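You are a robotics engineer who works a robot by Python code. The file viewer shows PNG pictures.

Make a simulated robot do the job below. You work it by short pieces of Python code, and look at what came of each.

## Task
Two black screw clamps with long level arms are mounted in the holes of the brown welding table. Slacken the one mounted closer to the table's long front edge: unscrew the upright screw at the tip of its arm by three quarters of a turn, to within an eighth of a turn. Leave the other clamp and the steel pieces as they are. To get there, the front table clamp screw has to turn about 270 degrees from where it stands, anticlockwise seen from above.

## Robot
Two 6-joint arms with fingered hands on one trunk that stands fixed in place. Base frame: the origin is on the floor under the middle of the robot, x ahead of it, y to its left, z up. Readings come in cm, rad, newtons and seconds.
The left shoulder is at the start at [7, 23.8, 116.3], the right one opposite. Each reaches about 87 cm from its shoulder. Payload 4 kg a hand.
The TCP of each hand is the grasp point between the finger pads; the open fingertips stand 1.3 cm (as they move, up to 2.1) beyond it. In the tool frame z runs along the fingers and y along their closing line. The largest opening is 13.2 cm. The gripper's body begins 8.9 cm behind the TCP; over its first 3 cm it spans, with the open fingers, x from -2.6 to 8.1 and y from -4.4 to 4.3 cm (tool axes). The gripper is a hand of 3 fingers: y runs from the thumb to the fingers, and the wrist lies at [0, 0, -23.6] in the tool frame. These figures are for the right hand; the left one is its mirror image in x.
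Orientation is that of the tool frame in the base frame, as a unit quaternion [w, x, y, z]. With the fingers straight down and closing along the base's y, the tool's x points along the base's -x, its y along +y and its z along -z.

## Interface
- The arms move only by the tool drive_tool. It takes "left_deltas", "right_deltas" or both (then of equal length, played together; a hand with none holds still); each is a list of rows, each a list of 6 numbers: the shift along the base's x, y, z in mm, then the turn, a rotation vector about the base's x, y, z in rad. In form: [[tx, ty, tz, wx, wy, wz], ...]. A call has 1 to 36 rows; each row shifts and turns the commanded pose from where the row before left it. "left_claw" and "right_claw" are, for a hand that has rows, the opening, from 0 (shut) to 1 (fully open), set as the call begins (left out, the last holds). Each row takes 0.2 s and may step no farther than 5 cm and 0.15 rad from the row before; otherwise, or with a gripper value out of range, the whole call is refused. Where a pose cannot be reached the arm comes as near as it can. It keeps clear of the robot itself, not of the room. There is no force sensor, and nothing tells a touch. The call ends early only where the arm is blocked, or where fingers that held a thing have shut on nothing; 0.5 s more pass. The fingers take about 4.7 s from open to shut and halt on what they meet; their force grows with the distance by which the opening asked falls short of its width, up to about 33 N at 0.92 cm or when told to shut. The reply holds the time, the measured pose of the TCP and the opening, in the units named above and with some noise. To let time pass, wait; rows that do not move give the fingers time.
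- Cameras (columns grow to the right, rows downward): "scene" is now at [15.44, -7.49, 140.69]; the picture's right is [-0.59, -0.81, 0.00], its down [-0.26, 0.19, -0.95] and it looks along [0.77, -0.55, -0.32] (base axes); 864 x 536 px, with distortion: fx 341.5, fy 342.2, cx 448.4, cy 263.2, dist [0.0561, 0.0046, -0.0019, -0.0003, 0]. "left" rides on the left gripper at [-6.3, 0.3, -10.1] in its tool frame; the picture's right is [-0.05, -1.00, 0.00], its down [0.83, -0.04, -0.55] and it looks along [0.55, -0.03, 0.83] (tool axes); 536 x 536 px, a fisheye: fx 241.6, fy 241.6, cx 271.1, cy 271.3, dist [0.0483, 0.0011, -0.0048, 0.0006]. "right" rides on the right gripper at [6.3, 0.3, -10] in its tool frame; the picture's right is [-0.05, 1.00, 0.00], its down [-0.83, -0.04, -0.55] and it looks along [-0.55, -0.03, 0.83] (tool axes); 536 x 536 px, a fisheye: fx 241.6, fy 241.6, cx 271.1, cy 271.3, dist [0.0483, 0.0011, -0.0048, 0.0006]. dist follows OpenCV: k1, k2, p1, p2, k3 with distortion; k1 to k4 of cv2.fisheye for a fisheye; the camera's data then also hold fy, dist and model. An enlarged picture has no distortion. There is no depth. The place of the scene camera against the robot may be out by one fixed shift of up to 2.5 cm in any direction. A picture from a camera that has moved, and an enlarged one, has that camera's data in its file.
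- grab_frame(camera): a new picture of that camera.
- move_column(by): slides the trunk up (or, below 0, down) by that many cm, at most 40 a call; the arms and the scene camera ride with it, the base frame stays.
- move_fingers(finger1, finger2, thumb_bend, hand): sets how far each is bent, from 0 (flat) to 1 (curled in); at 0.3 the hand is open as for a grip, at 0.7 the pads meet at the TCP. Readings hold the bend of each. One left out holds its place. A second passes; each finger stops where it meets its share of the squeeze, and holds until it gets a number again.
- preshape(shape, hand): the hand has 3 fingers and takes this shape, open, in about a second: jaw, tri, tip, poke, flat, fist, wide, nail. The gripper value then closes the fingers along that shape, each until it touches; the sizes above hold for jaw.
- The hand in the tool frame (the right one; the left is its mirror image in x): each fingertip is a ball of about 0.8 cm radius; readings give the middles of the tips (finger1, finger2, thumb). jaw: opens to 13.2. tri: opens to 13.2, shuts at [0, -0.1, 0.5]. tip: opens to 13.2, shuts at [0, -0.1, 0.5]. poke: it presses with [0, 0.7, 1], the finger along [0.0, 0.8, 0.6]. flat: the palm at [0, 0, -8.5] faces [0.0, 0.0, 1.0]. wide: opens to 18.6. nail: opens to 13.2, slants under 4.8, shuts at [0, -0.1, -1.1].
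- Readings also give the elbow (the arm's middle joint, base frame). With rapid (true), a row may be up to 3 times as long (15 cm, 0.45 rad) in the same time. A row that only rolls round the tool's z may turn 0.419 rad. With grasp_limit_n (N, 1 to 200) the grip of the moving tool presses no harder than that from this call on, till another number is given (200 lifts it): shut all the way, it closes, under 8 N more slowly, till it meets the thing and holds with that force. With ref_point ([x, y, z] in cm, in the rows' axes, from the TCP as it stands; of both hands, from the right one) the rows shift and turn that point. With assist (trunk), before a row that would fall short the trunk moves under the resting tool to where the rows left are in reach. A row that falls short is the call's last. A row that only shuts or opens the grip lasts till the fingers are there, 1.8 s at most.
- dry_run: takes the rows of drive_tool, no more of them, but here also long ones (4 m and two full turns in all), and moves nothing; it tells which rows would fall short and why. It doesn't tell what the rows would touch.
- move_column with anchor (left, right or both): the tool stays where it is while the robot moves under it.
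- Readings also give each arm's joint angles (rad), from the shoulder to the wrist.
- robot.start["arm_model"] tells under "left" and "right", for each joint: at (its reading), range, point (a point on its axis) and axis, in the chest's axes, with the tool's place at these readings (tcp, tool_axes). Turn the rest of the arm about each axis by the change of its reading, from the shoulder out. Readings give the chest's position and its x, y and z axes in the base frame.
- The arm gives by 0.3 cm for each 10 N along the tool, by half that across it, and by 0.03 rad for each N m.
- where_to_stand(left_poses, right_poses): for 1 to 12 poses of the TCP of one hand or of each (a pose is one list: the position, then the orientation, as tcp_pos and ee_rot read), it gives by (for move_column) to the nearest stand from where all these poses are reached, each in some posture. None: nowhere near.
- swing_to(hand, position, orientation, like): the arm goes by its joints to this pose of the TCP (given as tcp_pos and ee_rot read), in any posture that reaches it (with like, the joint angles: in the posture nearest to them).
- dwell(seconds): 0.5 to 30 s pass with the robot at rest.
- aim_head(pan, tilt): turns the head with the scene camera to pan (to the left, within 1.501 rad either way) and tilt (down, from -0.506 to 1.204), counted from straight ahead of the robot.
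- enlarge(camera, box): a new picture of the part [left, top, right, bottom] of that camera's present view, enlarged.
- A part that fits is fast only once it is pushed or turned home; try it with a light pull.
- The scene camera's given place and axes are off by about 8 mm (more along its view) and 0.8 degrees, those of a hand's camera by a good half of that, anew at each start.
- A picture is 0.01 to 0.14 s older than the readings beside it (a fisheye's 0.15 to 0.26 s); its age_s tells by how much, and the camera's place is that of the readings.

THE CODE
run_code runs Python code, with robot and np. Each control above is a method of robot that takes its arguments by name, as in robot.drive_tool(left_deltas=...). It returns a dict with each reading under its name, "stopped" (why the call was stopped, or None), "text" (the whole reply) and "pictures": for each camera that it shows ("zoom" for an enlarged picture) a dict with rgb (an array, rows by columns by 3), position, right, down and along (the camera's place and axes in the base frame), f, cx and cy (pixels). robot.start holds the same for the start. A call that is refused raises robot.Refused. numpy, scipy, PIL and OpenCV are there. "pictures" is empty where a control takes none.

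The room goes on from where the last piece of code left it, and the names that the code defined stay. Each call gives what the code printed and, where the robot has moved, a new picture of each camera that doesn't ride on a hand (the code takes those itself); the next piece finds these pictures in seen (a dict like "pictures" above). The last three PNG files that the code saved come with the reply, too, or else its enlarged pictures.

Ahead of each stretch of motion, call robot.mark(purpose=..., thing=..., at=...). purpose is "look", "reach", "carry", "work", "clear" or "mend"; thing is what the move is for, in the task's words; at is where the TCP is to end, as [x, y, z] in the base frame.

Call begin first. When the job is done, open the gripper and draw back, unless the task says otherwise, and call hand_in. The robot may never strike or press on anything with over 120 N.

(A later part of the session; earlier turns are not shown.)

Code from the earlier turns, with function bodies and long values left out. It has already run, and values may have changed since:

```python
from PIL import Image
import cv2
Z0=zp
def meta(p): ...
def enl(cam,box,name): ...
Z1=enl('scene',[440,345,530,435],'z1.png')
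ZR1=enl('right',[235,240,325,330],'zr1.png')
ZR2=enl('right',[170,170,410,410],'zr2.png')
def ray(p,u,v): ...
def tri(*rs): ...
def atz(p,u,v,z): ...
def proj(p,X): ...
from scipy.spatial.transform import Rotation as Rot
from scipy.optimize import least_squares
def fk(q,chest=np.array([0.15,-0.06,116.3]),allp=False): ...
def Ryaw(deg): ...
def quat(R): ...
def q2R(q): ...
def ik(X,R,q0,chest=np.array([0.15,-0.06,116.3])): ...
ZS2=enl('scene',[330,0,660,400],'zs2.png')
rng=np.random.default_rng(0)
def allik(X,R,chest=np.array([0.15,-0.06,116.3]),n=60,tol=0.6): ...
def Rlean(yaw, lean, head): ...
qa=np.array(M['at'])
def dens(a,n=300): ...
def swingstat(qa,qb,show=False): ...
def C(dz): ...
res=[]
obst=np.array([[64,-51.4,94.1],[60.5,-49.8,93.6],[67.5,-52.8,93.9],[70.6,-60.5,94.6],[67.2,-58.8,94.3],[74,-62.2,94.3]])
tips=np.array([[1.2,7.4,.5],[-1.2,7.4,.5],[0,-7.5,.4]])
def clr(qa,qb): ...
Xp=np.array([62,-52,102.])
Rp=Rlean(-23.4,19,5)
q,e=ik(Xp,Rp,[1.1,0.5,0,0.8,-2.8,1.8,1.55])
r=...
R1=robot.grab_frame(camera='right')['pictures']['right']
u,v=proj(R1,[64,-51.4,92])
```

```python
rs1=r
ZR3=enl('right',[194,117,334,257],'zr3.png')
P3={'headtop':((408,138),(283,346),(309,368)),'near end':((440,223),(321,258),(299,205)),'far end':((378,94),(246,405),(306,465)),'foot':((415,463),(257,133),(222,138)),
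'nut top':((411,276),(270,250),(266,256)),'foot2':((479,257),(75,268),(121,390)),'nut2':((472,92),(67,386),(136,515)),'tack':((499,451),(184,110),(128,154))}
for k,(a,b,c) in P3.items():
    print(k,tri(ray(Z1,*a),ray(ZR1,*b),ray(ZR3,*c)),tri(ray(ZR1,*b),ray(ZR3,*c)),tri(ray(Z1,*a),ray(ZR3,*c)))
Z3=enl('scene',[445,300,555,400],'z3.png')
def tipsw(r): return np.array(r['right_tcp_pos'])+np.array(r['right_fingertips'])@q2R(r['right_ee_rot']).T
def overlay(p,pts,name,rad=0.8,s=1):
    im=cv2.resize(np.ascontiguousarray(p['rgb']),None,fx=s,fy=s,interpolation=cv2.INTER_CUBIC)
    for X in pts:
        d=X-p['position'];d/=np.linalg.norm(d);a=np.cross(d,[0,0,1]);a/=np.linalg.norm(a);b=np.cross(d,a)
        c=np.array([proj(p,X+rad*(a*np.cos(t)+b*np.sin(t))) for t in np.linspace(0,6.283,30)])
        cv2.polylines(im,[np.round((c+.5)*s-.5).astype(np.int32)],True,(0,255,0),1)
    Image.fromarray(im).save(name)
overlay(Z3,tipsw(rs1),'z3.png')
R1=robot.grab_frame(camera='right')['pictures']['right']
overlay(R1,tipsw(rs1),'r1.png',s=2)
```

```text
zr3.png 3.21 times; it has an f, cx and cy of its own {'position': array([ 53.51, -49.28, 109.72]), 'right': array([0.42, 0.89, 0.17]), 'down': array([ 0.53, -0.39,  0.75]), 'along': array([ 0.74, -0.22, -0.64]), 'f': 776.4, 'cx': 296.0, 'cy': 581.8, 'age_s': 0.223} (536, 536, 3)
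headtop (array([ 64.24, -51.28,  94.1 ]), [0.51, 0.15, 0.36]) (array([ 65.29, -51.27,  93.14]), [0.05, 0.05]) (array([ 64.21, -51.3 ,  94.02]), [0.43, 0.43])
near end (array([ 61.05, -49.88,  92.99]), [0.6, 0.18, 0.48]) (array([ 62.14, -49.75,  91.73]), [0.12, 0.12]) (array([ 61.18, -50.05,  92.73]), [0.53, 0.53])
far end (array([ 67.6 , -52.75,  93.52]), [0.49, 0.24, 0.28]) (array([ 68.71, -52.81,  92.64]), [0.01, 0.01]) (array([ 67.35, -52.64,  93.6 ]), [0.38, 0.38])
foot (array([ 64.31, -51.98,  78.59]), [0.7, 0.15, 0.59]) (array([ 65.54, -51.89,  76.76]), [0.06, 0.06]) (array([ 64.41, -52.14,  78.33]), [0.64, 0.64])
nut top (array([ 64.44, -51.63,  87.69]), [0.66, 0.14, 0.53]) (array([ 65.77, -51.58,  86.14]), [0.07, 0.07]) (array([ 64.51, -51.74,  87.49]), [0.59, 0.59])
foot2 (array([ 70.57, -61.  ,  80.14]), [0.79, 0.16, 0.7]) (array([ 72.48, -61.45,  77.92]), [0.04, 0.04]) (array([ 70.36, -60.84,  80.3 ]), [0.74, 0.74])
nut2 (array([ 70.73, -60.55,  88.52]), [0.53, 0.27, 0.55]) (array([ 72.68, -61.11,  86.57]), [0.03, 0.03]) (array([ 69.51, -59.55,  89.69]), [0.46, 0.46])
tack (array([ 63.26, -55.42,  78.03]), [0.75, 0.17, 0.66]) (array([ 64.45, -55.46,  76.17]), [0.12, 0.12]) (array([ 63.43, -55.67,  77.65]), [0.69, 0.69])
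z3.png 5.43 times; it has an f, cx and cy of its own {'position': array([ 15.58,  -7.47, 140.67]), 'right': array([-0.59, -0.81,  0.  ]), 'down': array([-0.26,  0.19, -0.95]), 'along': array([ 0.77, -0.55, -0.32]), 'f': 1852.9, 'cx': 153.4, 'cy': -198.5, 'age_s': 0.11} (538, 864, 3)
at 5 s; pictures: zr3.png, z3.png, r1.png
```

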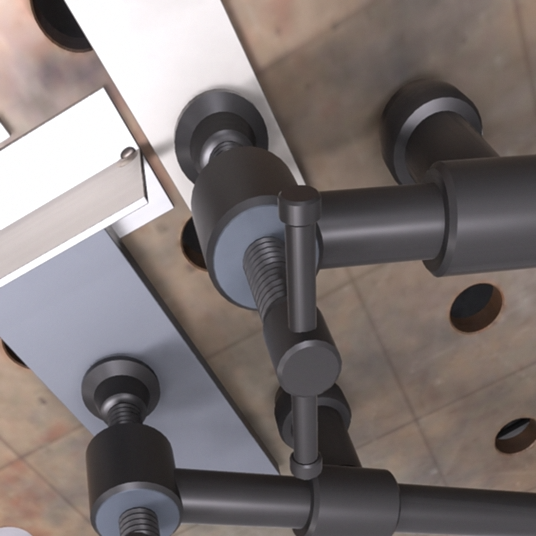

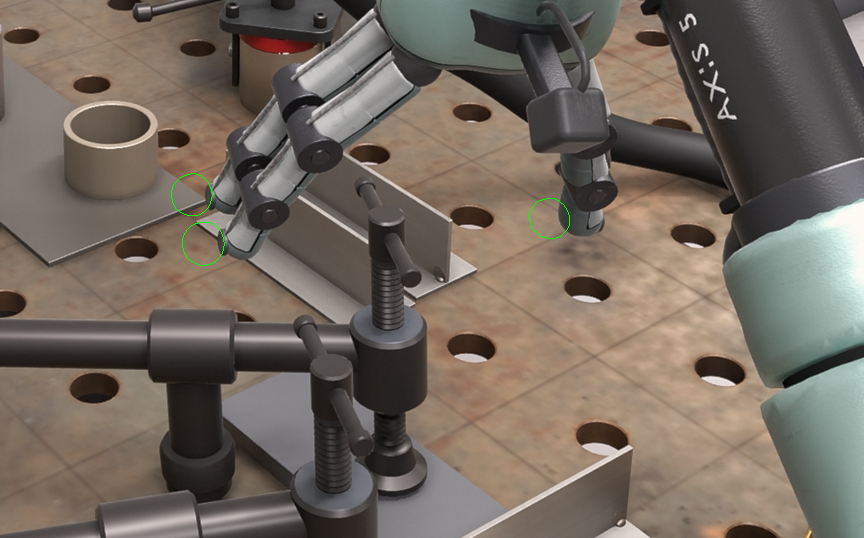

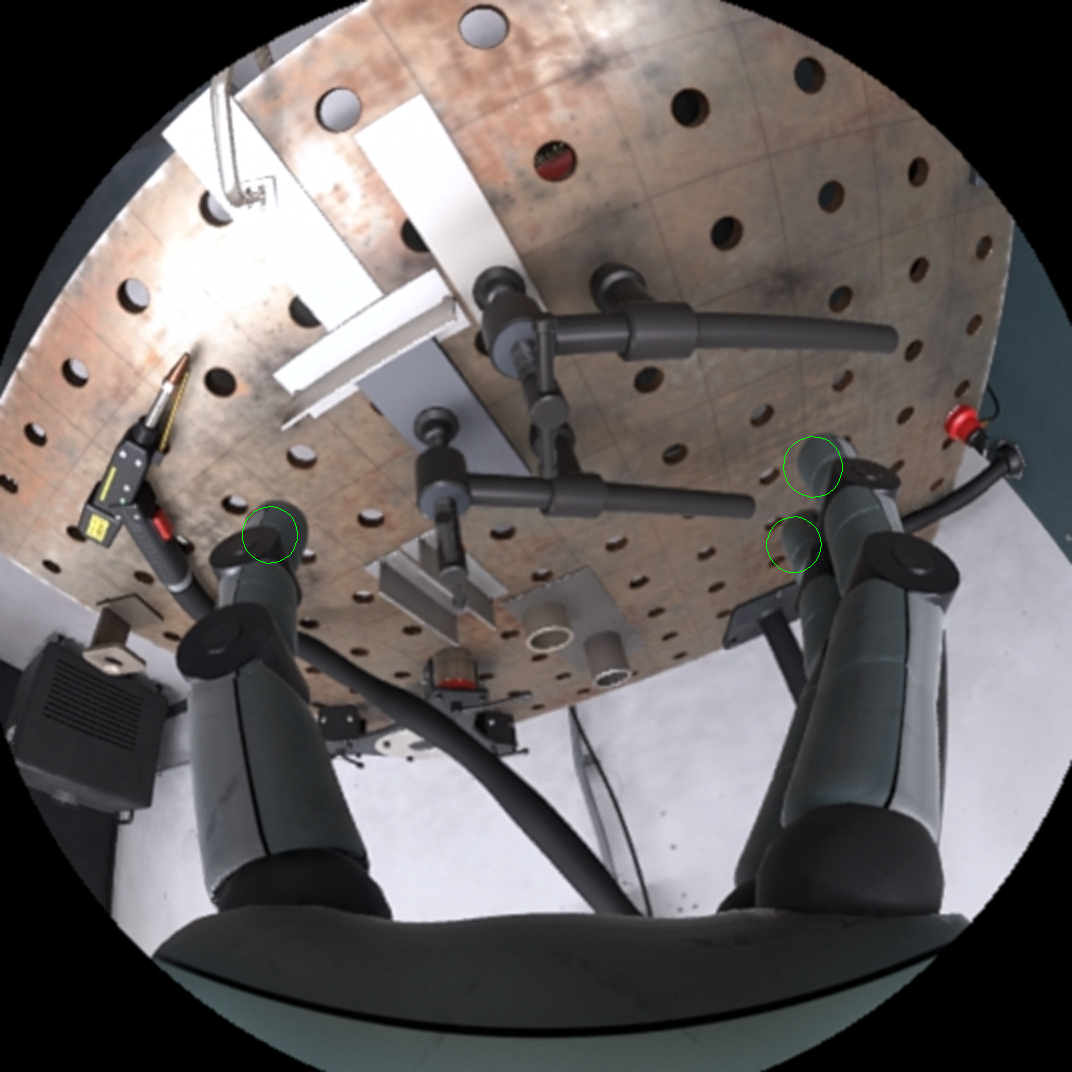

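```python
ZT=enl('right',[105,235,175,305],'zt.png');overlay(ZT,tipsw(rs1)[2:],'zt.png')
ZF=enl('right',[365,205,455,295],'zf.png');overlay(ZF,tipsw(rs1)[:2],'zf.png')
Image.fromarray(np.hstack([np.array(Image.open('zt.png')),np.array(Image.open('zf.png'))])).save('ztf.png')
overlay(ZS2,tipsw(robot.start),'tmp.png',s=5)
Image.open('tmp.png').crop((550*5,300*5,710*5,420*5)).save('zs2c.png')
ZR4=enl('right',[130,60,400,330],'zr4.png')
print([proj(ZS2,X) for X in tipsw(robot.start)],[proj(Z3,X) for X in tipsw(rs1)],proj(ZT,tipsw(rs1)[2]),[proj(ZF,X) for X in tipsw(rs1)[:2]])
```

```text
zt.png 5.74 times; it has an f, cx and cy of its own {'position': array([ 53.51, -49.28, 109.72]), 'right': array([0.42, 0.89, 0.17]), 'down': array([ 0.53, -0.39,  0.75]), 'along': array([ 0.74, -0.22, -0.64]), 'f': 1386.7, 'cx': 1113.6, 'cy': 276.7, 'age_s': 0.223} (536, 536, 3)
zf.png 4.15 times; it has an f, cx and cy of its own {'position': array([ 53.51, -49.28, 109.72]), 'right': array([0.42, 0.89, 0.17]), 'down': array([ 0.53, -0.39,  0.75]), 'along': array([ 0.74, -0.22, -0.64]), 'f': 1001.7, 'cx': -407.8, 'cy': 378.5, 'age_s': 0.223} (536, 536, 3)
zr4.png 1.34 times; it has an f, cx and cy of its own {'position': array([ 53.51, -49.28, 109.72]), 'right': array([0.42, 0.89, 0.17]), 'down': array([ 0.53, -0.39,  0.75]), 'along': array([ 0.74, -0.22, -0.64]), 'f': 324.0, 'cx': 283.5, 'cy': 435.7, 'age_s': 0.223} (536, 536, 3)
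[array([597.36, 387.21]), array([571.9 , 377.76]), array([664.19, 348.43])] [array([202.78, 243.19]), array([191.3 , 194.39]), array([549.19, 218.04])] [250.76 249.38] [array([211.4 , 202.71]), array([155.71, 381.03])]
at 5 s; pictures: ztf.png, zs2c.png, zr4.png
```

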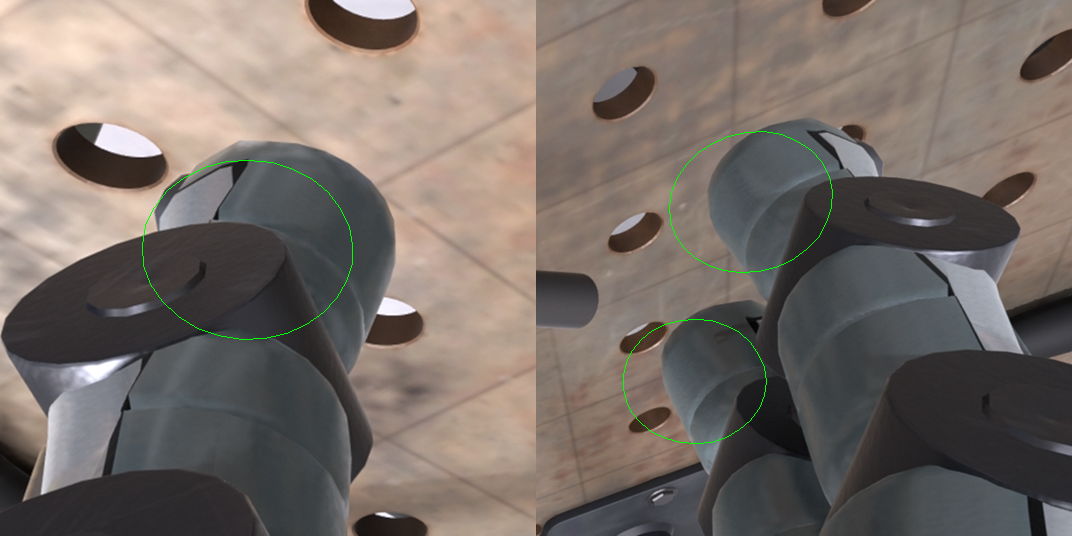

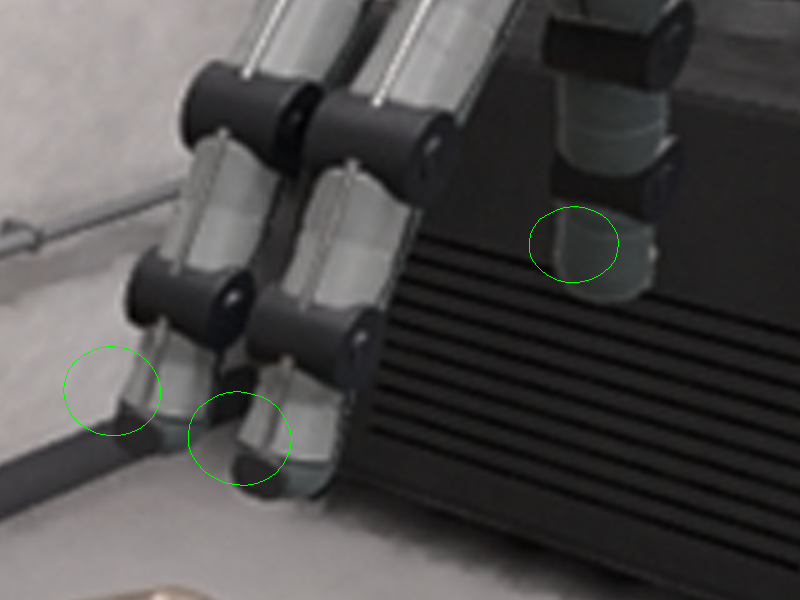

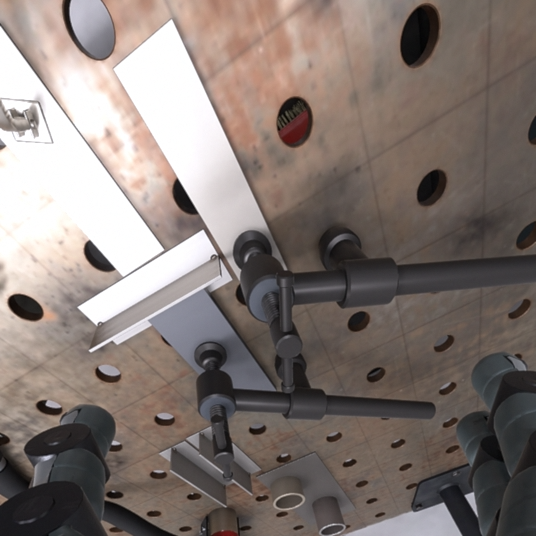

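```python
holes=[(ZR2,'h',[(65.5,108),(209,99.5),(281.5,95),(355.5,90),(429.5,86),(505,81),(83,171),(280.5,160),(348,157),(416,153),(342,213),(404.5,210),(96,226),(37,229),(108,272),(395,259),(453.5,256),(332,302),(386.5,300),(440,298),(381,338),(430.5,336.5),(328,340)]),
(ZR4,'h',[(89,26),(294.5,121.5),(420,35),(431.5,187),(25,307),(108,373.5),(359,320.5),(443.5,343),(376,374.5),(519,308),(164,419),(49,407),(257,429.5),(335,436.5)]),
(Z0,'s',[(129,421),(316,446),(512,473),(720,501),(186,519),(251.5,359.5),(82.5,339),(197.5,287),(43.5,270),(299.5,240.5),(151.5,225),(111.5,172),(205,137.5),(784,292.5),(763.5,189.5),(685.5,141.5),(616,175.5),(748,109),(288.5,106.5)])]
for p,c,L in holes: print([tuple(np.round(atz(p,*uv,76.5)[:2],1).tolist()) for uv in L])
```

```text
[(49.5, -73.9), (49.4, -54.4), (49.2, -44.7), (49.1, -34.9), (49.0, -25.2), (48.9, -15.4), (59.1, -73.6), (58.8, -44.5), (58.9, -34.8), (58.7, -25.1), (68.5, -34.7), (68.5, -25.0), (69.0, -73.7), (69.1, -83.3), (78.6, -73.6), (78.3, -24.8), (78.2, -15.1), (87.8, -34.5), (87.8, -24.7), (87.8, -15.2), (97.8, -24.2), (97.9, -14.7), (97.9, -34.3)]
[(49.9, -54.6), (59.3, -44.8), (59.2, -35.2), (68.7, -35.2), (59.6, -73.6), (69.2, -73.4), (78.4, -44.6), (87.8, -35.1), (88.0, -44.5), (87.6, -25.6), (78.7, -73.4), (69.3, -83.0), (88.3, -63.8), (97.6, -53.8)]
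[(77.8, -26.3), (68.1, -36.0), (58.4, -45.7), (48.8, -55.4), (68.1, -26.3), (77.8, -36.0), (87.5, -26.3), (87.6, -36.1), (97.1, -26.4), (87.8, -45.9), (97.4, -36.1), (107.2, -36.1), (107.3, -46.0), (58.7, -75.1), (68.6, -85.0), (78.2, -85.1), (78.3, -75.3), (78.5, -95.1), (107.5, -55.7)]
at 5 s; pictures: none, as the robot has not moved
```

```python
def corr(p,e):
    # e: rotation (3) and shift (3) in camera axes
    A=np.array([p['right'],p['down'],p['along']]).T
    B=A@Rot.from_rotvec(e[:3]).as_matrix();o=dict(p)
    o['right'],o['down'],o['along']=B.T;o['position']=p['position']+A@e[3:];return o
tipobs=[(ZT,'h',(283,237),tipsw(rs1)[2],.08),(ZF,'h',(253,190),tipsw(rs1)[0],.1),(ZF,'h',(198,365),tipsw(rs1)[1],.1),
(ZS2,'s',(607.6,390),tipsw(robot.start)[0],.2),(ZS2,'s',(583.2,380.6),tipsw(robot.start)[1],.2),(ZS2,'s',(670.6,352),tipsw(robot.start)[2],.2),
(Z3,'s',(241,238),tipsw(rs1)[0],.15),(Z3,'s',(227,192),tipsw(rs1)[1],.15),(Z3,'s',(582,215),tipsw(rs1)[2],.15)]
def rr(p,uv,X):
    o,d=ray(p,*uv);return np.cross(X-o,d)
def model(v):
    x,y,zt,zb,zn,zf,ang,l1,l2=v[16:25];u=np.array([np.cos(ang),np.sin(ang),0])
    return {'headtop':np.array([x,y,zt]),'near end':np.array([x,y,zb])-l1*u,'far end':np.array([x,y,zb])+l2*u,'nut top':np.array([x,y,zn]),'foot':np.array([x,y,zf]),
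     'foot2':np.array([v[25],v[26],v[27]]),'nut2':np.array([v[25],v[26],v[28]]),'tack':v[29:32]}
def res(v):
    E={'s':v[:6],'h':v[6:12]};out=[v[:3]/.014,v[3:6]/1.5,v[6:9]/.008,v[9:12]/.4]
    for p,c,uv,X,s in tipobs: out.append(rr(corr(p,E[c]),uv,X)/s)
    for p,c,L in holes:
        pc=corr(p,E[c])
        for uv in L:
            g=np.round((atz(p,*uv,76.5)[:2]-[58.9,-45])/9.7)
            a=v[32];G=np.array([[np.cos(a),-np.sin(a)],[np.sin(a),np.cos(a)]])@g*v[15]
            X=np.array([v[12]+G[0],v[13]+G[1],v[14]]);out.append(rr(pc,uv,X)/(0.003*np.linalg.norm(X-p['position'])))
    m=model(v)
    for k,(a,b,c) in P3.items():
        out+= [rr(corr(Z1,E['s']),a,m[k])/.1,rr(corr(ZR1,E['h']),b,m[k])/.1,rr(corr(ZR3,E['h']),c,m[k])/.07]
    return np.concatenate(out)
v0=np.r_[np.zeros(12),58.9,-45,76.5,9.7,65,-51.3,93.2,92.3,86.5,77,-.41,3.8,3.8,72,-61,78,87,64,-55,76.5,0]
s=least_squares(res,v0,loss='soft_l1');v=s.x;sd=np.sqrt(np.diag(np.linalg.inv(s.jac.T@s.jac)))
print('rms',np.sqrt(np.mean(s.fun**2)));print('scene',np.degrees(v[:3]),v[3:6],'hand',np.degrees(v[6:9]),v[9:12]);print('grid',v[12:16],np.degrees(v[32]))
print(v[16:25],np.degrees(v[22]),sd[16:25]);print(model(v));ES,EH=v[:6].copy(),v[6:12].copy();VB=v.copy()
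```

```text
rms 0.786730212017256
scene [-0.81 -0.24  0.51] [-0.99 -1.14 -0.69] hand [ 0.19 -0.09  0.85] [-0.33  0.14  0.23]
grid [ 59.74 -44.62  75.02   9.95] -0.1740647454687778
[ 66.29 -51.85  91.79  91.08  85.27  75.39  -0.42   4.12   4.04] -23.8702896843865 [0.16 0.09 0.2  0.21 0.24 0.29 0.01 0.17 0.21]
{'headtop': array([ 66.29, -51.85,  91.79]), 'near end': array([ 62.52, -50.19,  91.08]), 'far end': array([ 69.98, -53.49,  91.08]), 'nut top': array([ 66.29, -51.85,  85.27]), 'foot': array([ 66.29, -51.85,  75.39]), 'foot2': array([ 73.1 , -61.93,  76.71]), 'nut2': array([ 73.1 , -61.93,  85.7 ]), 'tack': array([ 64.72, -55.8 ,  75.39])}
at 5 s; pictures: none, as the robot has not moved
```

```python
G=np.array([66.35,-51.85,90.8])
for dz in (0,5):
  for head in (-26,-10,0,10,20,30,40):
    for lean in np.arange(2,16,.25):
        q,e=ik(G+[0,0,.3],Rlean(-23.9,lean,head),[1.1,0.5,0,0.8,-2.8,1.8,1.55],C(dz))
        if e<0.02 and q[4]>-2.83 and q[3]>0.5: print(dz,head,lean,q);break
def path(X0,R0,X1,R1,n,via=None):
    rows=[];Xp_,Rp_=np.array(X0,float),R0;rv=Rot.from_matrix(R1@R0.T).as_rotvec()
    for i in range(1,n+1):
        s=i/n;s=s*s*(3-2*s)
        X=(1-s)*X0+s*X1 if via is None else (1-s)**2*X0+2*s*(1-s)*via+s*s*X1
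        R=Rot.from_rotvec(rv*s).as_matrix()@R0
        rows.append([float(a) for a in np.r_[(X-Xp_)*10,Rot.from_matrix(R@Rp_.T).as_rotvec()]]);Xp_,Rp_=X,R
    return rows
for lean,head in ((7.5,10),(8,10),(8.5,10),(9,10),(10,10)):
    Rg=Rlean(-30,lean,head)
    rows=path(Xp,Rp,G,Rg,10,via=np.array([65,-52,97.]))+[[0,0,.1]+list(-Rg[:,2]*np.radians(15))]*18
    print(lean,robot.dry_run(right_deltas=rows)['text'].split('\n')[0],ik(G,Rg,[1.1,0.5,0,0.8,-2.8,1.8,1.55])[0])
```

```text
0 -10 13.75 [ 1.04  0.52  0.    0.86 -2.83  1.72  1.65]
0 0 11.75 [ 1.11  0.51  0.    0.75 -2.83  1.72  1.62]
0 10 11.0 [ 1.16  0.51  0.    0.67 -2.83  1.71  1.6 ]
0 20 10.75 [ 1.2   0.51  0.    0.58 -2.82  1.69  1.57]
0 30 11.75 [ 1.24  0.52  0.    0.51 -2.8   1.67  1.55]
5 -10 12.75 [ 1.    0.5   0.    0.79 -2.83  1.62  1.63]
5 0 11.0 [ 1.06  0.5   0.    0.68 -2.83  1.61  1.6 ]
5 10 10.25 [ 1.12  0.5   0.    0.58 -2.83  1.6   1.58]
5 20 10.5 [ 1.16  0.5   0.    0.51 -2.81  1.58  1.56]
5 30 13.5 [ 1.15  0.53  0.    0.5  -2.74  1.57  1.54]
7.5 right hand would fall short: row 9, 10, 11, 12, 13, 14, 15, 16, 17, 18, 19, 20, 21, 22, 23, 24, 25, 26, 27, 28 (row 9: joint 4 at its end (1 is at the shoulder); short by 1.0 cm and 0.017 rad; another posture of the arm reaches the last pose; with assist the robot looks for a place from which the rows are in reach) [ 1.19  0.5   0.    0.6  -2.86  1.71  1.69]
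8 right hand would fall short: row 9, 10, 11, 12, 13, 14, 15, 16, 17, 18, 19, 20, 21, 22, 23, 24, 25, 26, 27, 28 (row 9: joint 4 at its end (1 is at the shoulder); short by 0.6 cm and 0.017 rad; another posture of the arm reaches the last pose; with assist the robot looks for a place from which the rows are in reach) [ 1.19  0.5   0.    0.6  -2.86  1.7   1.69]
8.5 right hand would fall short: row 13, 14, 15, 17, 19, 20, 21, 22, 24, 25, 26, 27, 28 (row 13: joint 4 at its end (1 is at the shoulder); short by 0.3 cm and 0.14 rad; another posture of the arm reaches the last pose; with assist the robot looks for a place from which the rows are in reach) [ 1.19  0.5   0.    0.6  -2.86  1.7   1.69]
9 every row is in reach [ 1.19  0.5   0.    0.6  -2.86  1.7   1.69]
10 every row is in reach [ 1.18  0.51  0.    0.62 -2.85  1.7   1.69]
at 5 s; pictures: scene
```

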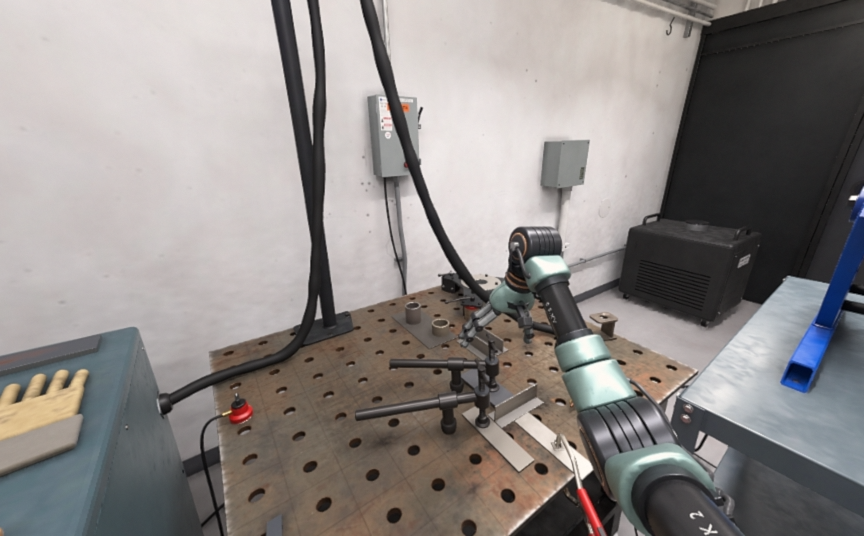

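```python
Rg=Rlean(-30.5,11,10)
rows=path(Xp,Rp,G,Rg,14,via=np.array([65.1,-52.05,97.]))
t=robot.dry_run(right_deltas=rows+[[0,0,.1]+list(-Rg[:,2]*np.radians(15))]*18)['text'];print(t)
if t.startswith('every row'):
    robot.mark(purpose='reach',thing='front table clamp screw',at=[float(a) for a in G])
    rs2=robot.drive_tool(right_deltas=rows,right_claw=0.36)
    print('\n'.join(l for l in rs2['text'].split('\n') if not l.startswith('left')),rs2['stopped'])
    R2=robot.grab_frame(camera='right')['pictures']['right'];Image.fromarray(R2['rgb']).save('r2.png')
    ZR5=enl('right',[181,171,361,351],'zr5.png')
    Z4=enl('scene',[440,320,540,420],'z4.png')
    m=model(VB);print({k:proj(corr(ZR5,EH),m[k]) for k in m})
```

```text
every row is in reach
right fingertips at the last pose, as now bent (base frame): [[73.3, -54.6, 91.7], [72.1, -56.6, 91.4], [60.1, -48.0, 89.5]]
t: 7.9
right_tcp_pos: [66.37, -51.76, 90.9]
right_ee_rot: [0.088, 0.259, 0.961, 0.042]
right_finger_gap: 4.76
right_shape: jaw
right_bend: [0.56, 0.56, 0.56]
right_fingertips: [[1.19, 3.09, 0.55], [-1.28, 3.08, 0.5], [-0.03, -3.14, 0.36]]
right_joint angles: [1.131, 0.52, 0.0, 0.712, -2.808, 1.719, 1.717]
right_elbow: [33.79, -39.49, 107.54]
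right joints allow a turn about the tool's z of: [1.222, -4.712]
trunk travel left (down, up): [-60.9, 33.1]
chest position: [0.25, -0.03, 116.31]
chest axes: [[1.0, 0.0, -0.0023], [0.0, 1.0, 0.0002], [0.0023, -0.0002, 1.0]]
head pan, tilt: [-0.625, 0.328] None
zr5.png 2.71 times; it has an f, cx and cy of its own {'position': array([ 59.41, -48.56,  99.9 ]), 'right': array([0.53, 0.83, 0.13]), 'down': array([ 0.58, -0.48,  0.66]), 'along': array([ 0.62, -0.28, -0.74]), 'f': 655.3, 'cx': 268.1, 'cy': 300.7, 'age_s': 0.224} (536, 536, 3)
z4.png 5.45 times; it has an f, cx and cy of its own {'position': array([ 15.61,  -7.46, 140.66]), 'right': array([-0.59, -0.81,  0.  ]), 'down': array([-0.26,  0.19, -0.95]), 'along': array([ 0.77, -0.55, -0.32]), 'f': 1861.8, 'cx': 206.4, 'cy': -308.0, 'age_s': 0.078} (538, 864, 3)
{'headtop': array([280.  , 304.39]), 'near end': array([224.55,  45.31]), 'far end': array([303.16, 416.83]), 'nut top': array([237.69, 124.32]), 'foot': array([207.37,  -4.73]), 'foot2': array([119.92, 277.24]), 'nut2': array([113.33, 443.71]), 'tack': array([91.32, 26.32])}
at 8 s; pictures: scene, r2.png, zr5.png, z4.png
```

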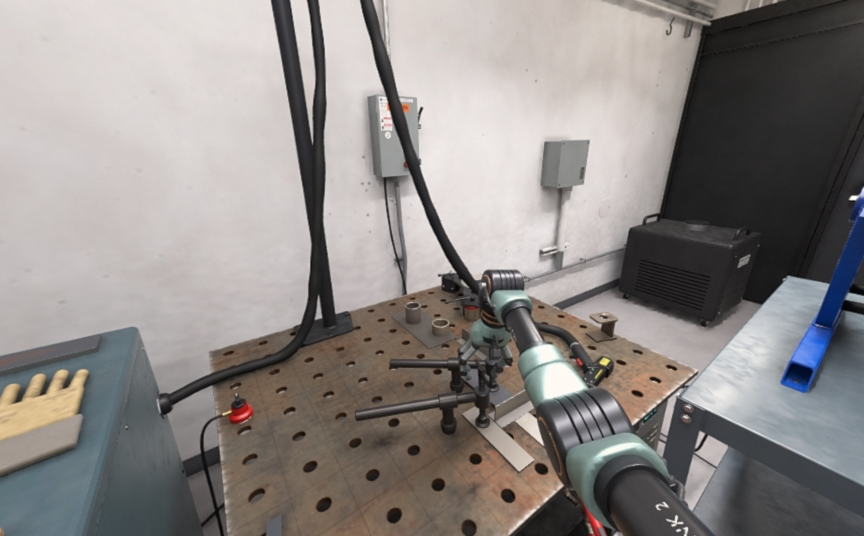

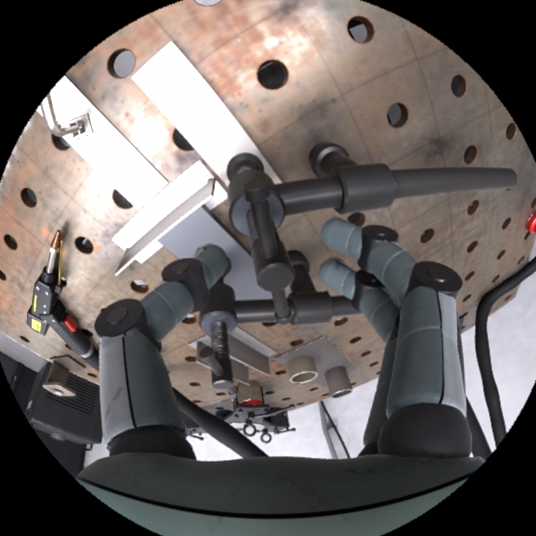

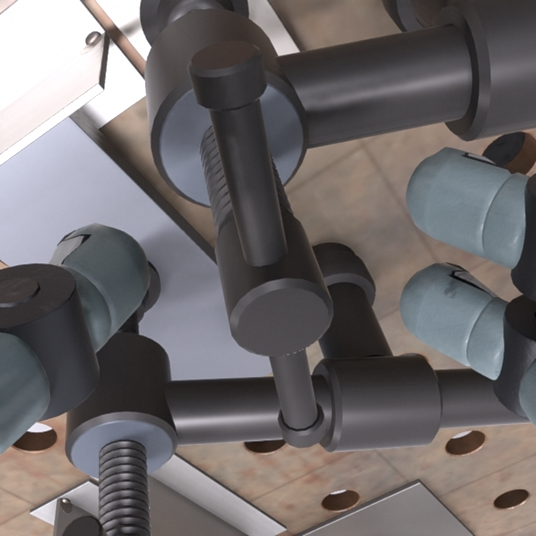

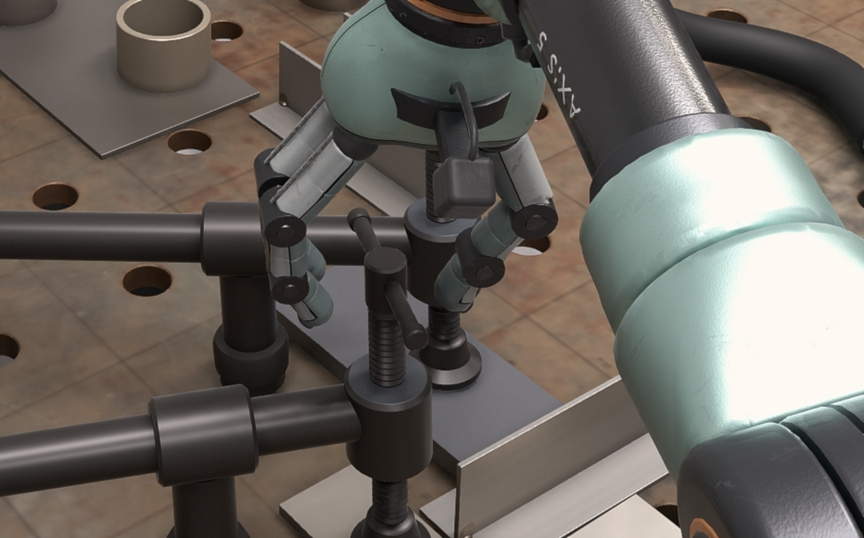

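```python
T2=tipsw(rs2)
tipobs+=[(ZR5,'h',(100,272),T2[2],.06),(ZR5,'h',(453,195),T2[0],.06),(ZR5,'h',(443,306),T2[1],.06),(Z4,'s',(314,308),T2[0],.12),(Z4,'s',(308,265),T2[1],.15),(Z4,'s',(454,293),T2[2],.12)]
extra=[(ZR5,'h',{'headtop':(281,318),'near end':(228,76),'far end':(301,425),'tack':(93,39),'nut2':(121,447),'nut top':(229,138)},.06),
(Z4,'s',{'headtop':(385,260),'near end':(413,335),'far end':(358,219),'nut top':(387,381)},.1)]
def res2(v):
    E={'s':v[:6],'h':v[6:12]};m=model(v);out=[res(v)]
    for p,c,D,s in extra:
        for k,uv in D.items(): out.append(rr(corr(p,E[c]),uv,m[k])/s)
    return np.concatenate(out)
s=least_squares(res2,VB,loss='soft_l1');v=s.x;sd=np.sqrt(np.diag(np.linalg.inv(s.jac.T@s.jac)))
print('rms',np.sqrt(np.mean(s.fun**2)));print('scene',np.degrees(v[:3]),v[3:6],'hand',np.degrees(v[6:9]),v[9:12]);print('grid',v[12:16],np.degrees(v[32]))
print(v[16:25],np.degrees(v[22]),sd[16:25]);ES,EH=v[:6].copy(),v[6:12].copy();VB=v.copy();m=model(VB)
print({k:proj(corr(ZR5,EH),m[k]) for k in m})
Rm=q2R(rs2['right_ee_rot']);print('tool frame',{k:(m[k]-rs2['right_tcp_pos'])@Rm for k in ('headtop','near end','far end')},(np.array([v[16],v[17],v[19]])-rs2['right_tcp_pos'])@Rm)
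d=np.linalg.norm(m['headtop']-corr(ZR5,EH)['position']);print('head dia',104/655*d,'bar dia',46/655*d)
```

```text
rms 0.9083510694697465
scene [-0.79 -0.39  0.7 ] [-0.65 -1.14 -0.21] hand [-0.1 -0.2  0.9] [-0.24  0.03  0.43]
grid [ 59.99 -44.7   75.11   9.91] -0.27026326738735057
[ 66.37 -51.88  91.89  91.08  85.49  75.69  -0.42   3.97   4.09] -23.880300729478726 [0.12 0.07 0.15 0.15 0.19 0.24 0.01 0.15 0.18]
{'headtop': array([278.24, 315.83]), 'near end': array([222.01,  61.45]), 'far end': array([301.99, 424.18]), 'nut top': array([236.63, 130.97]), 'foot': array([206.51,  -2.81]), 'foot2': array([123.03, 279.39]), 'nut2': array([117.39, 446.32]), 'tack': array([91.6 , 32.12])}
tool frame {'headtop': array([-0.21,  0.02, -0.97]), 'near end': array([ 3.81, -0.48, -0.82]), 'far end': array([-4.11,  0.32,  0.47])} [-0.09 -0.08 -0.18]
head dia 1.6977329856570957 bar dia 0.7509203590406385
at 8 s; pictures: none, as the robot has not moved
```

```python
def show(r): print('\n'.join(l for l in r['text'].split('\n') if not l.startswith(('left','chest','head','trunk'))),'| stopped:',r['stopped'])
robot.mark(purpose='reach',thing='front table clamp screw',at=[66.37,-51.88,91.2])
rs3=robot.drive_tool(right_deltas=[[0.1,-0.2,1.1,0,0,0]]*3+[[0]*6]*4,right_claw=0.0)
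show(rs3)
ZR6=enl('right',[181,171,361,351],'zr6.png')
Z5=enl('scene',[440,320,540,420],'z5.png')
```

```text
t: 9.9
right_tcp_pos: [66.33, -51.96, 91.03]
right_ee_rot: [0.088, 0.259, 0.961, 0.042]
right_finger_gap: 1.34
right_shape: jaw
right_bend: [0.68, 0.68, 0.65]
right_fingertips: [[1.14, 1.25, 0.49], [-1.16, 1.23, 0.5], [-0.06, -1.76, 0.4]]
right_joint angles: [1.14, 0.522, 0.0, 0.703, -2.812, 1.719, 1.712]
right_elbow: [33.44, -39.67, 107.36]
right joints allow a turn about the tool's z of: [1.222, -4.712] | stopped: None
zr6.png 2.71 times; it has an f, cx and cy of its own {'position': array([ 59.32, -48.67, 100.01]), 'right': array([0.53, 0.83, 0.13]), 'down': array([ 0.58, -0.48,  0.66]), 'along': array([ 0.62, -0.28, -0.74]), 'f': 655.3, 'cx': 268.1, 'cy': 300.7, 'age_s': 0.251} (536, 536, 3)
z5.png 5.45 times; it has an f, cx and cy of its own {'position': array([ 15.61,  -7.46, 140.66]), 'right': array([-0.59, -0.81,  0.  ]), 'down': array([-0.26,  0.19, -0.95]), 'along': array([ 0.77, -0.55, -0.32]), 'f': 1861.8, 'cx': 206.4, 'cy': -308.0, 'age_s': 0.105} (538, 864, 3)
at 10 s; pictures: scene, zr6.png, z5.png
```

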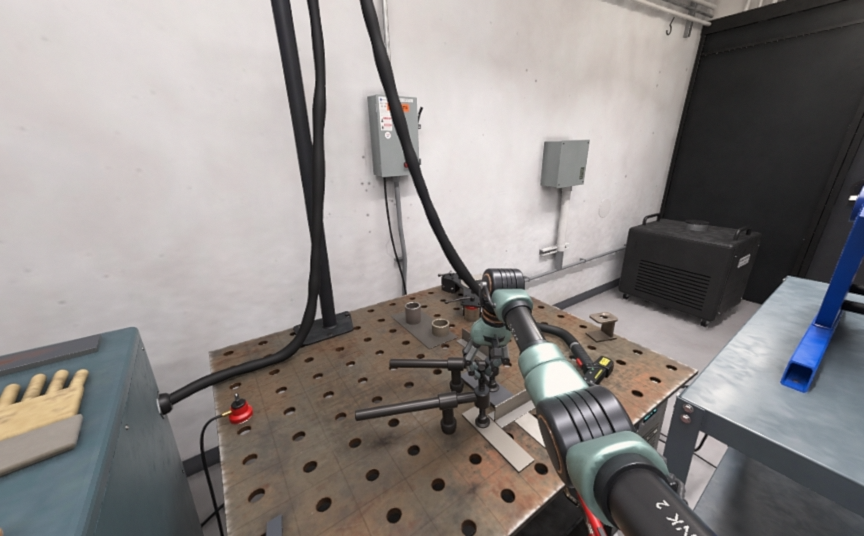

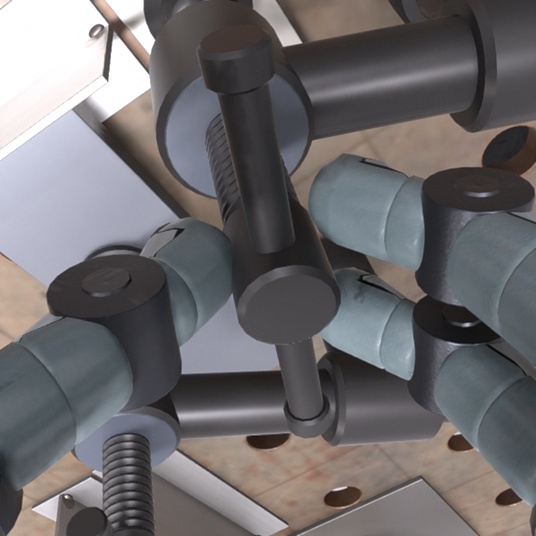

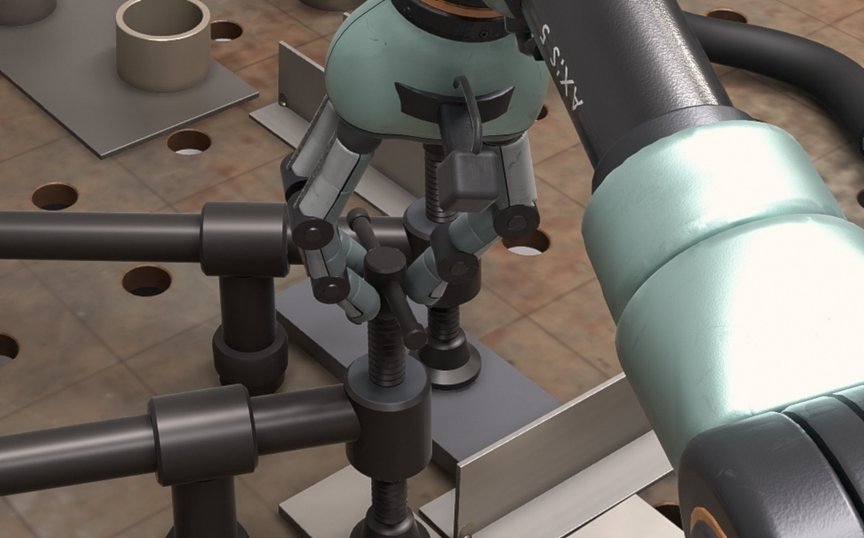

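```python
up=-Rg[:,2]
def turnrows(degs): return [[0,0,float(d/270*2.0)]+[float(a) for a in up*np.radians(d)] for d in degs]
robot.mark(purpose='work',thing='front table clamp screw',at=[66.37,-51.88,91.3])
dg=[2,4,5,6,7,8,9,10,10,10,10,9];print(sum(dg))
rs4=robot.drive_tool(right_deltas=turnrows(dg))
show(rs4)
ZR7=enl('right',[181,171,361,351],'zr7.png')
Z6=enl('scene',[440,320,540,420],'z6.png')
```

```text
90
t: 12.8
right_tcp_pos: [66.21, -52.31, 90.84]
right_ee_rot: [0.085, -0.491, 0.866, -0.028]
right_finger_gap: 0.98
right_shape: jaw
right_bend: [0.7, 0.72, 0.66]
right_fingertips: [[1.26, 0.71, 0.48], [-1.2, 0.67, 0.19], [-0.04, -1.33, 0.25]]
right_joint angles: [1.157, 0.518, 0.0, 0.672, -2.827, 1.719, 0.143]
right_elbow: [33.68, -39.58, 107.97]
right joints allow a turn about the tool's z of: [2.793, -3.142] | stopped: None
zr7.png 2.71 times; it has an f, cx and cy of its own {'position': array([ 61.22, -57.53, 100.02]), 'right': array([-0.82,  0.56, -0.13]), 'down': array([0.36, 0.67, 0.65]), 'along': array([ 0.45,  0.49, -0.75]), 'f': 655.3, 'cx': 268.1, 'cy': 300.7, 'age_s': 0.227} (536, 536, 3)
z6.png 5.45 times; it has an f, cx and cy of its own {'position': array([ 15.71,  -7.62, 140.64]), 'right': array([-0.59, -0.81,  0.  ]), 'down': array([-0.26,  0.19, -0.95]), 'along': array([ 0.77, -0.55, -0.33]), 'f': 1861.8, 'cx': 206.4, 'cy': -308.0, 'age_s': 0.08} (538, 864, 3)
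at 13 s; pictures: scene, zr7.png, z6.png
```

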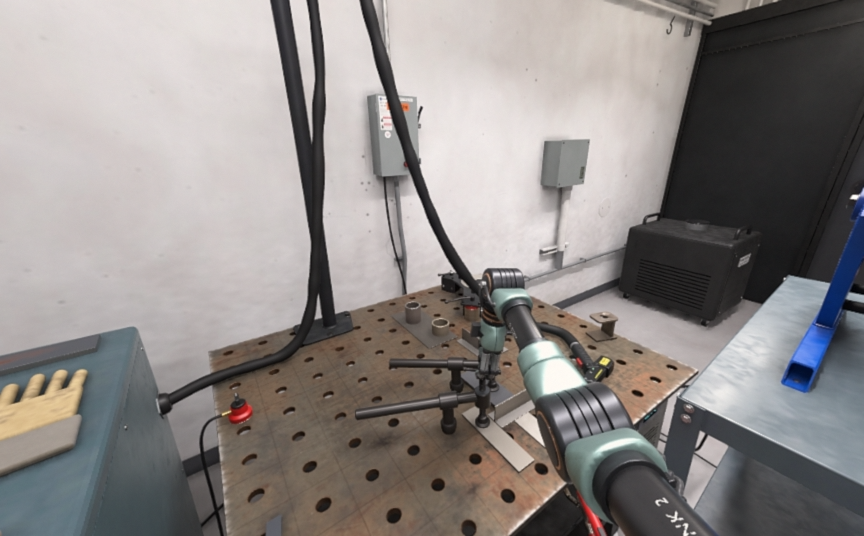

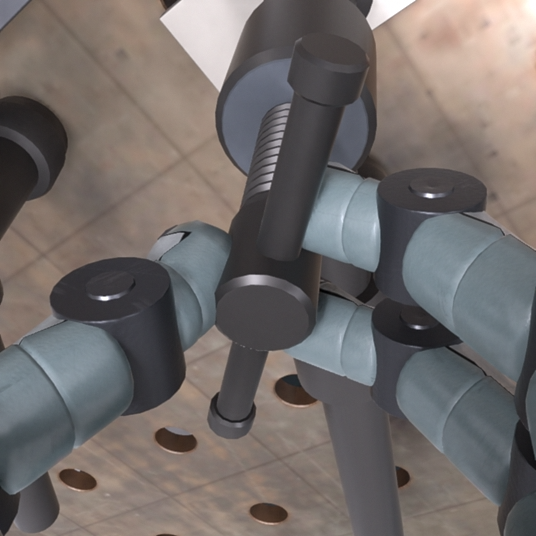

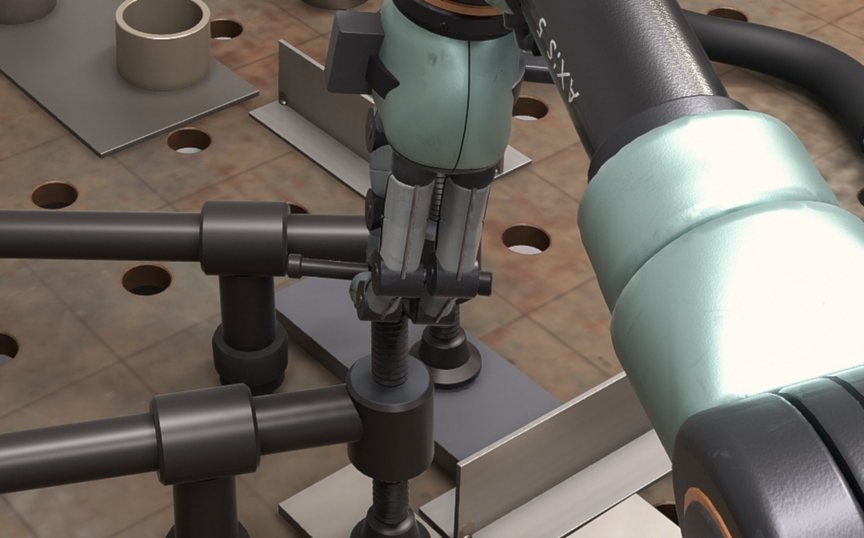

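```python
def barang(p,E,a,b,z):
    A=atz(corr(p,E),*a,z);B=atz(corr(p,E),*b,z);d=A-B
    return round(float(np.degrees(np.arctan2(d[1],d[0]))%360),1),(A+B)/2,round(float(np.linalg.norm(d)),2)
print('start',barang(Z5,ES,(413,335),(358,219),91.08),barang(ZR6,EH,(236,59),(307,415),91.08))
print('now',barang(Z6,ES,(484,283),(295,265),91.13),barang(ZR7,EH,(328,69),(231,415),91.13))
print('nut',atz(corr(Z5,ES),387,381,85.49),atz(corr(Z6,ES),389.5,381,85.49),'hole',atz(corr(Z5,ES),147,281,75.1),atz(corr(Z6,ES),146.5,280,75.1))
print(rs3['chest position'],rs3['chest axes'],rs4['chest position'],rs4['chest axes'])
print('cmd',G+[0.03,-0.06,0.33+.067])
```

```text
start (156.1, array([ 66.44, -51.8 ,  91.08]), 8.08) (155.8, array([ 66.4 , -51.85,  91.08]), 7.9)
now (224.7, array([ 66.26, -51.92,  91.13]), 8.1) (222.9, array([ 66.59, -52.17,  91.13]), 7.63)
nut [ 66.27 -51.96  85.49] [ 66.18 -52.05  85.49] hole [ 89.82 -54.78  75.1 ] [ 89.82 -54.79  75.1 ]
[0.24, -0.03, 116.31] [[1.0, 0.0, -0.0023], [0.0, 1.0, 0.0002], [0.0023, -0.0002, 1.0]] [0.35, -0.2, 116.27] [[1.0, 0.0, -0.003], [0.0, 1.0, 0.0014], [0.003, -0.0014, 1.0]]
cmd [ 66.38 -51.91  91.2 ]
at 13 s; pictures: none, as the robot has not moved
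```

```python
g=robot.grab_frame(camera='right');R3=g['pictures']['right'];print(g['text']);print(meta(R3))
a=VB[32];Rz=np.array([[np.cos(a),-np.sin(a)],[np.sin(a),np.cos(a)]])
H=[np.r_[VB[12:14]+Rz@np.array([i,j])*VB[15],VB[14]] for i in range(-1,5) for j in range(-4,4)]
overlay(corr(R3,EH),H,'r3.png',rad=1.4,s=2)
ZR8=enl('right',[181,171,361,351],'zr8.png')
overlay(corr(ZR8,EH),list(tipsw(rs4))+[m['headtop']+[0,0,.05]],'zr8.png')
Z7=enl('scene',[340,330,560,480],'z7.png')
print(tri(ray(corr(Z6,ES),484,283),ray(corr(ZR7,EH),328,69)),tri(ray(corr(Z6,ES),295,265),ray(corr(ZR7,EH),231,415)))
print('arm end then',proj(corr(Z7,ES),atz(corr(Z0,ES),131,337,83.5)))
```

```text
taken
{'position': array([ 61.22, -57.53, 100.02]), 'right': array([-0.82,  0.56, -0.13]), 'down': array([0.36, 0.67, 0.65]), 'along': array([ 0.45,  0.49, -0.75]), 'f': 241.6, 'cx': 271.1, 'cy': 271.3, 'fy': 241.6, 'dist': array([ 0.05,  0.  , -0.  ,  0.  ]), 'model': 'fisheye', 'age_s': 0.227}
zr8.png 2.71 times; it has an f, cx and cy of its own {'position': array([ 61.22, -57.53, 100.02]), 'right': array([-0.82,  0.56, -0.13]), 'down': array([0.36, 0.67, 0.65]), 'along': array([ 0.45,  0.49, -0.75]), 'f': 655.3, 'cx': 268.1, 'cy': 300.7, 'age_s': 0.227} (536, 536, 3)
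z7.png 3.68 times; it has an f, cx and cy of its own {'position': array([ 15.71,  -7.62, 140.64]), 'right': array([-0.59, -0.81,  0.  ]), 'down': array([-0.26,  0.19, -0.95]), 'along': array([ 0.77, -0.55, -0.33]), 'f': 1256.3, 'cx': 426.1, 'cy': -243.8, 'age_s': 0.08} (538, 864, 3)
(array([ 63.66, -54.83,  91.04]), [0.17, 0.17]) (array([ 69.55, -49.36,  90.83]), [0.07, 0.07])
arm end then [ 89.88 309.61]
at 13 s; pictures: r3.png, zr8.png, z7.png
```

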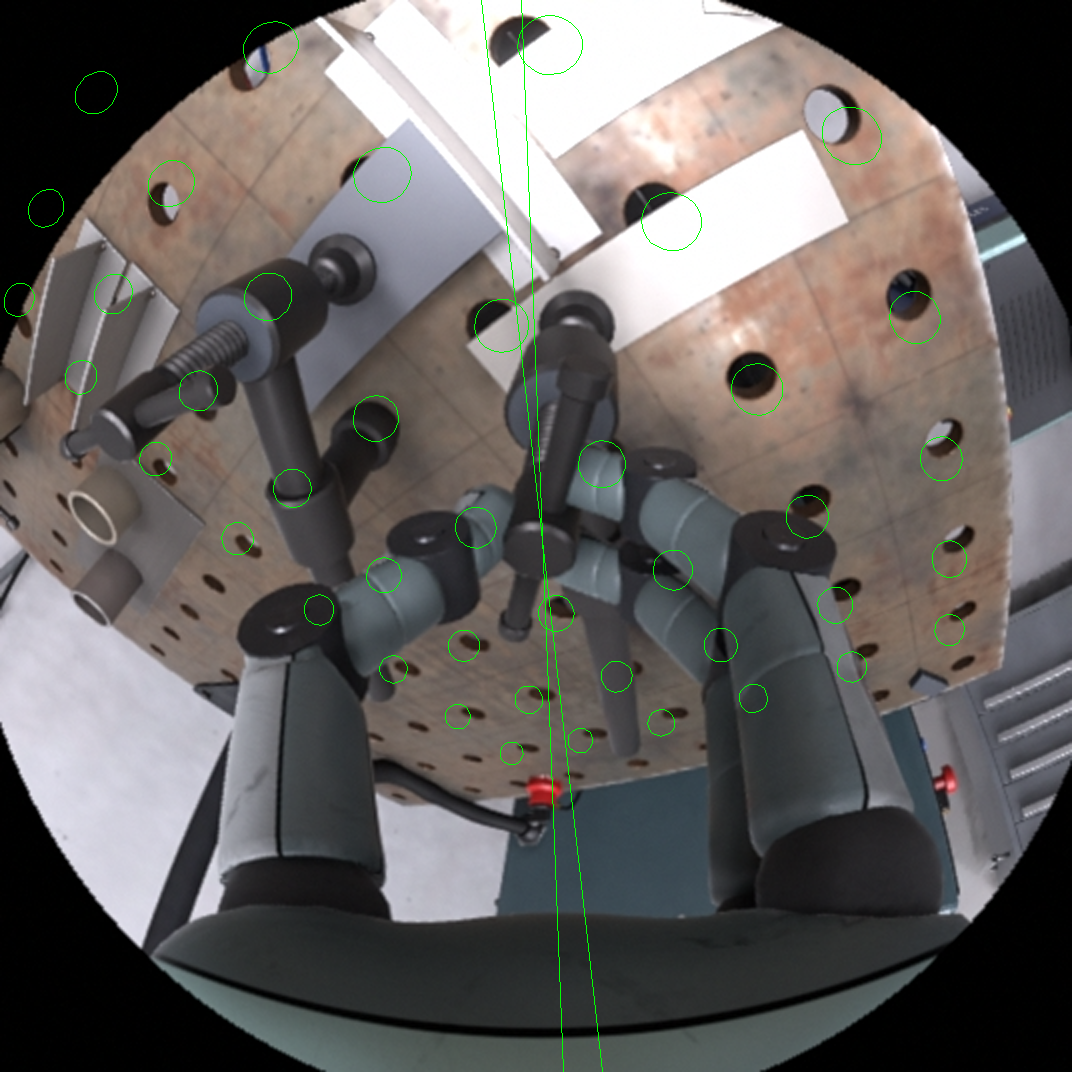

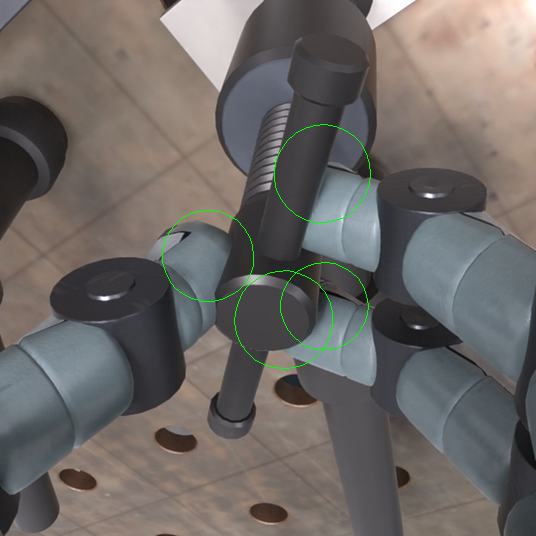

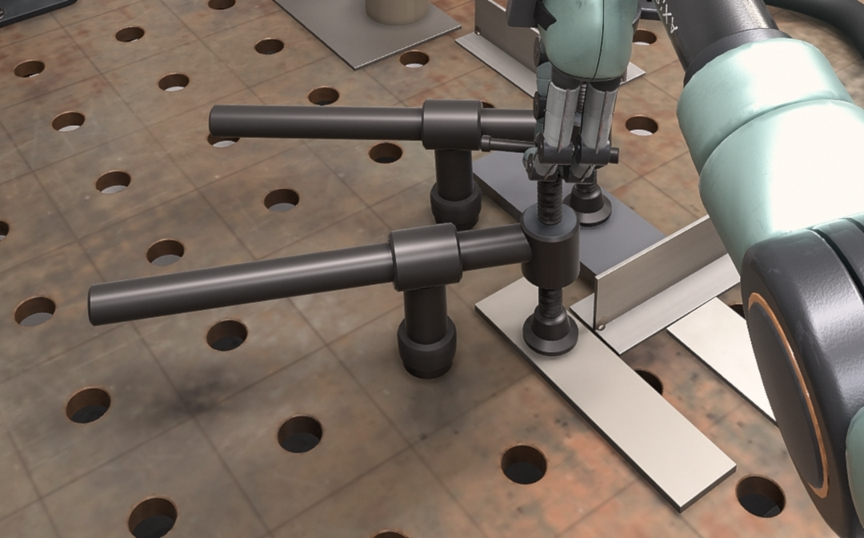

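```python
def pnp(p,uvs):
    pc=corr(p,EH);Xs=[]
    for uv in uvs:
        A=atz(pc,*uv,VB[14]);gi=np.round(Rz.T@(A[:2]-VB[12:14])/VB[15]);Xs.append(np.r_[VB[12:14]+Rz@gi*VB[15],VB[14]])
    s=least_squares(lambda e:np.concatenate([rr(corr(pc,e),uv,X)/np.linalg.norm(X-pc['position'])*100 for uv,X in zip(uvs,Xs)]),np.zeros(6))
    A=np.array([pc['right'],pc['down'],pc['along']]).T
    print('rms',np.sqrt(np.mean(s.fun**2)),'rot(base,deg)',np.degrees(A@s.x[:3]),'shift',A@s.x[3:]);return corr(pc,s.x)
uvs=(np.array([(832,114),(908,293),(751,376),(944,437),(958,538),(811,499),(846,589),(963,609),(164,204),(213,583),(249,68),(557,609),(963,662),(189,611),(876,649)])+.5)/2-.5
PC=pnp(R3,uvs)
Zc=dict(ZR7);Zc.update({k:PC[k] for k in ('position','right','down','along')})
print(barang(Zc,np.zeros(6),(328,69),(231,415),91.13),atz(Zc,265,311,91.94))
uv2=(np.array([(121.5,63.5),(272.5,74.5),(360.5,29.5),(397.5,114.5),(458,86.5),(470,154),(84,244.5),(29,200.5),(11,241),(427,236),(510,131)]))
_=pnp(R2,uv2)
```

```text
rms 0.41503117031876324 rot(base,deg) [ 0.51 -0.43 -3.09] shift [-0.76  0.57  0.1 ]
(219.8, array([ 66.3 , -51.68,  91.13]), 7.87) [ 66.24 -51.69  91.94]
rms 0.20596489673896562 rot(base,deg) [-0.31  0.07 -0.11] shift [-0.37  0.48  0.31]
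at 13 s; pictures: none, as the robot has not moved
```

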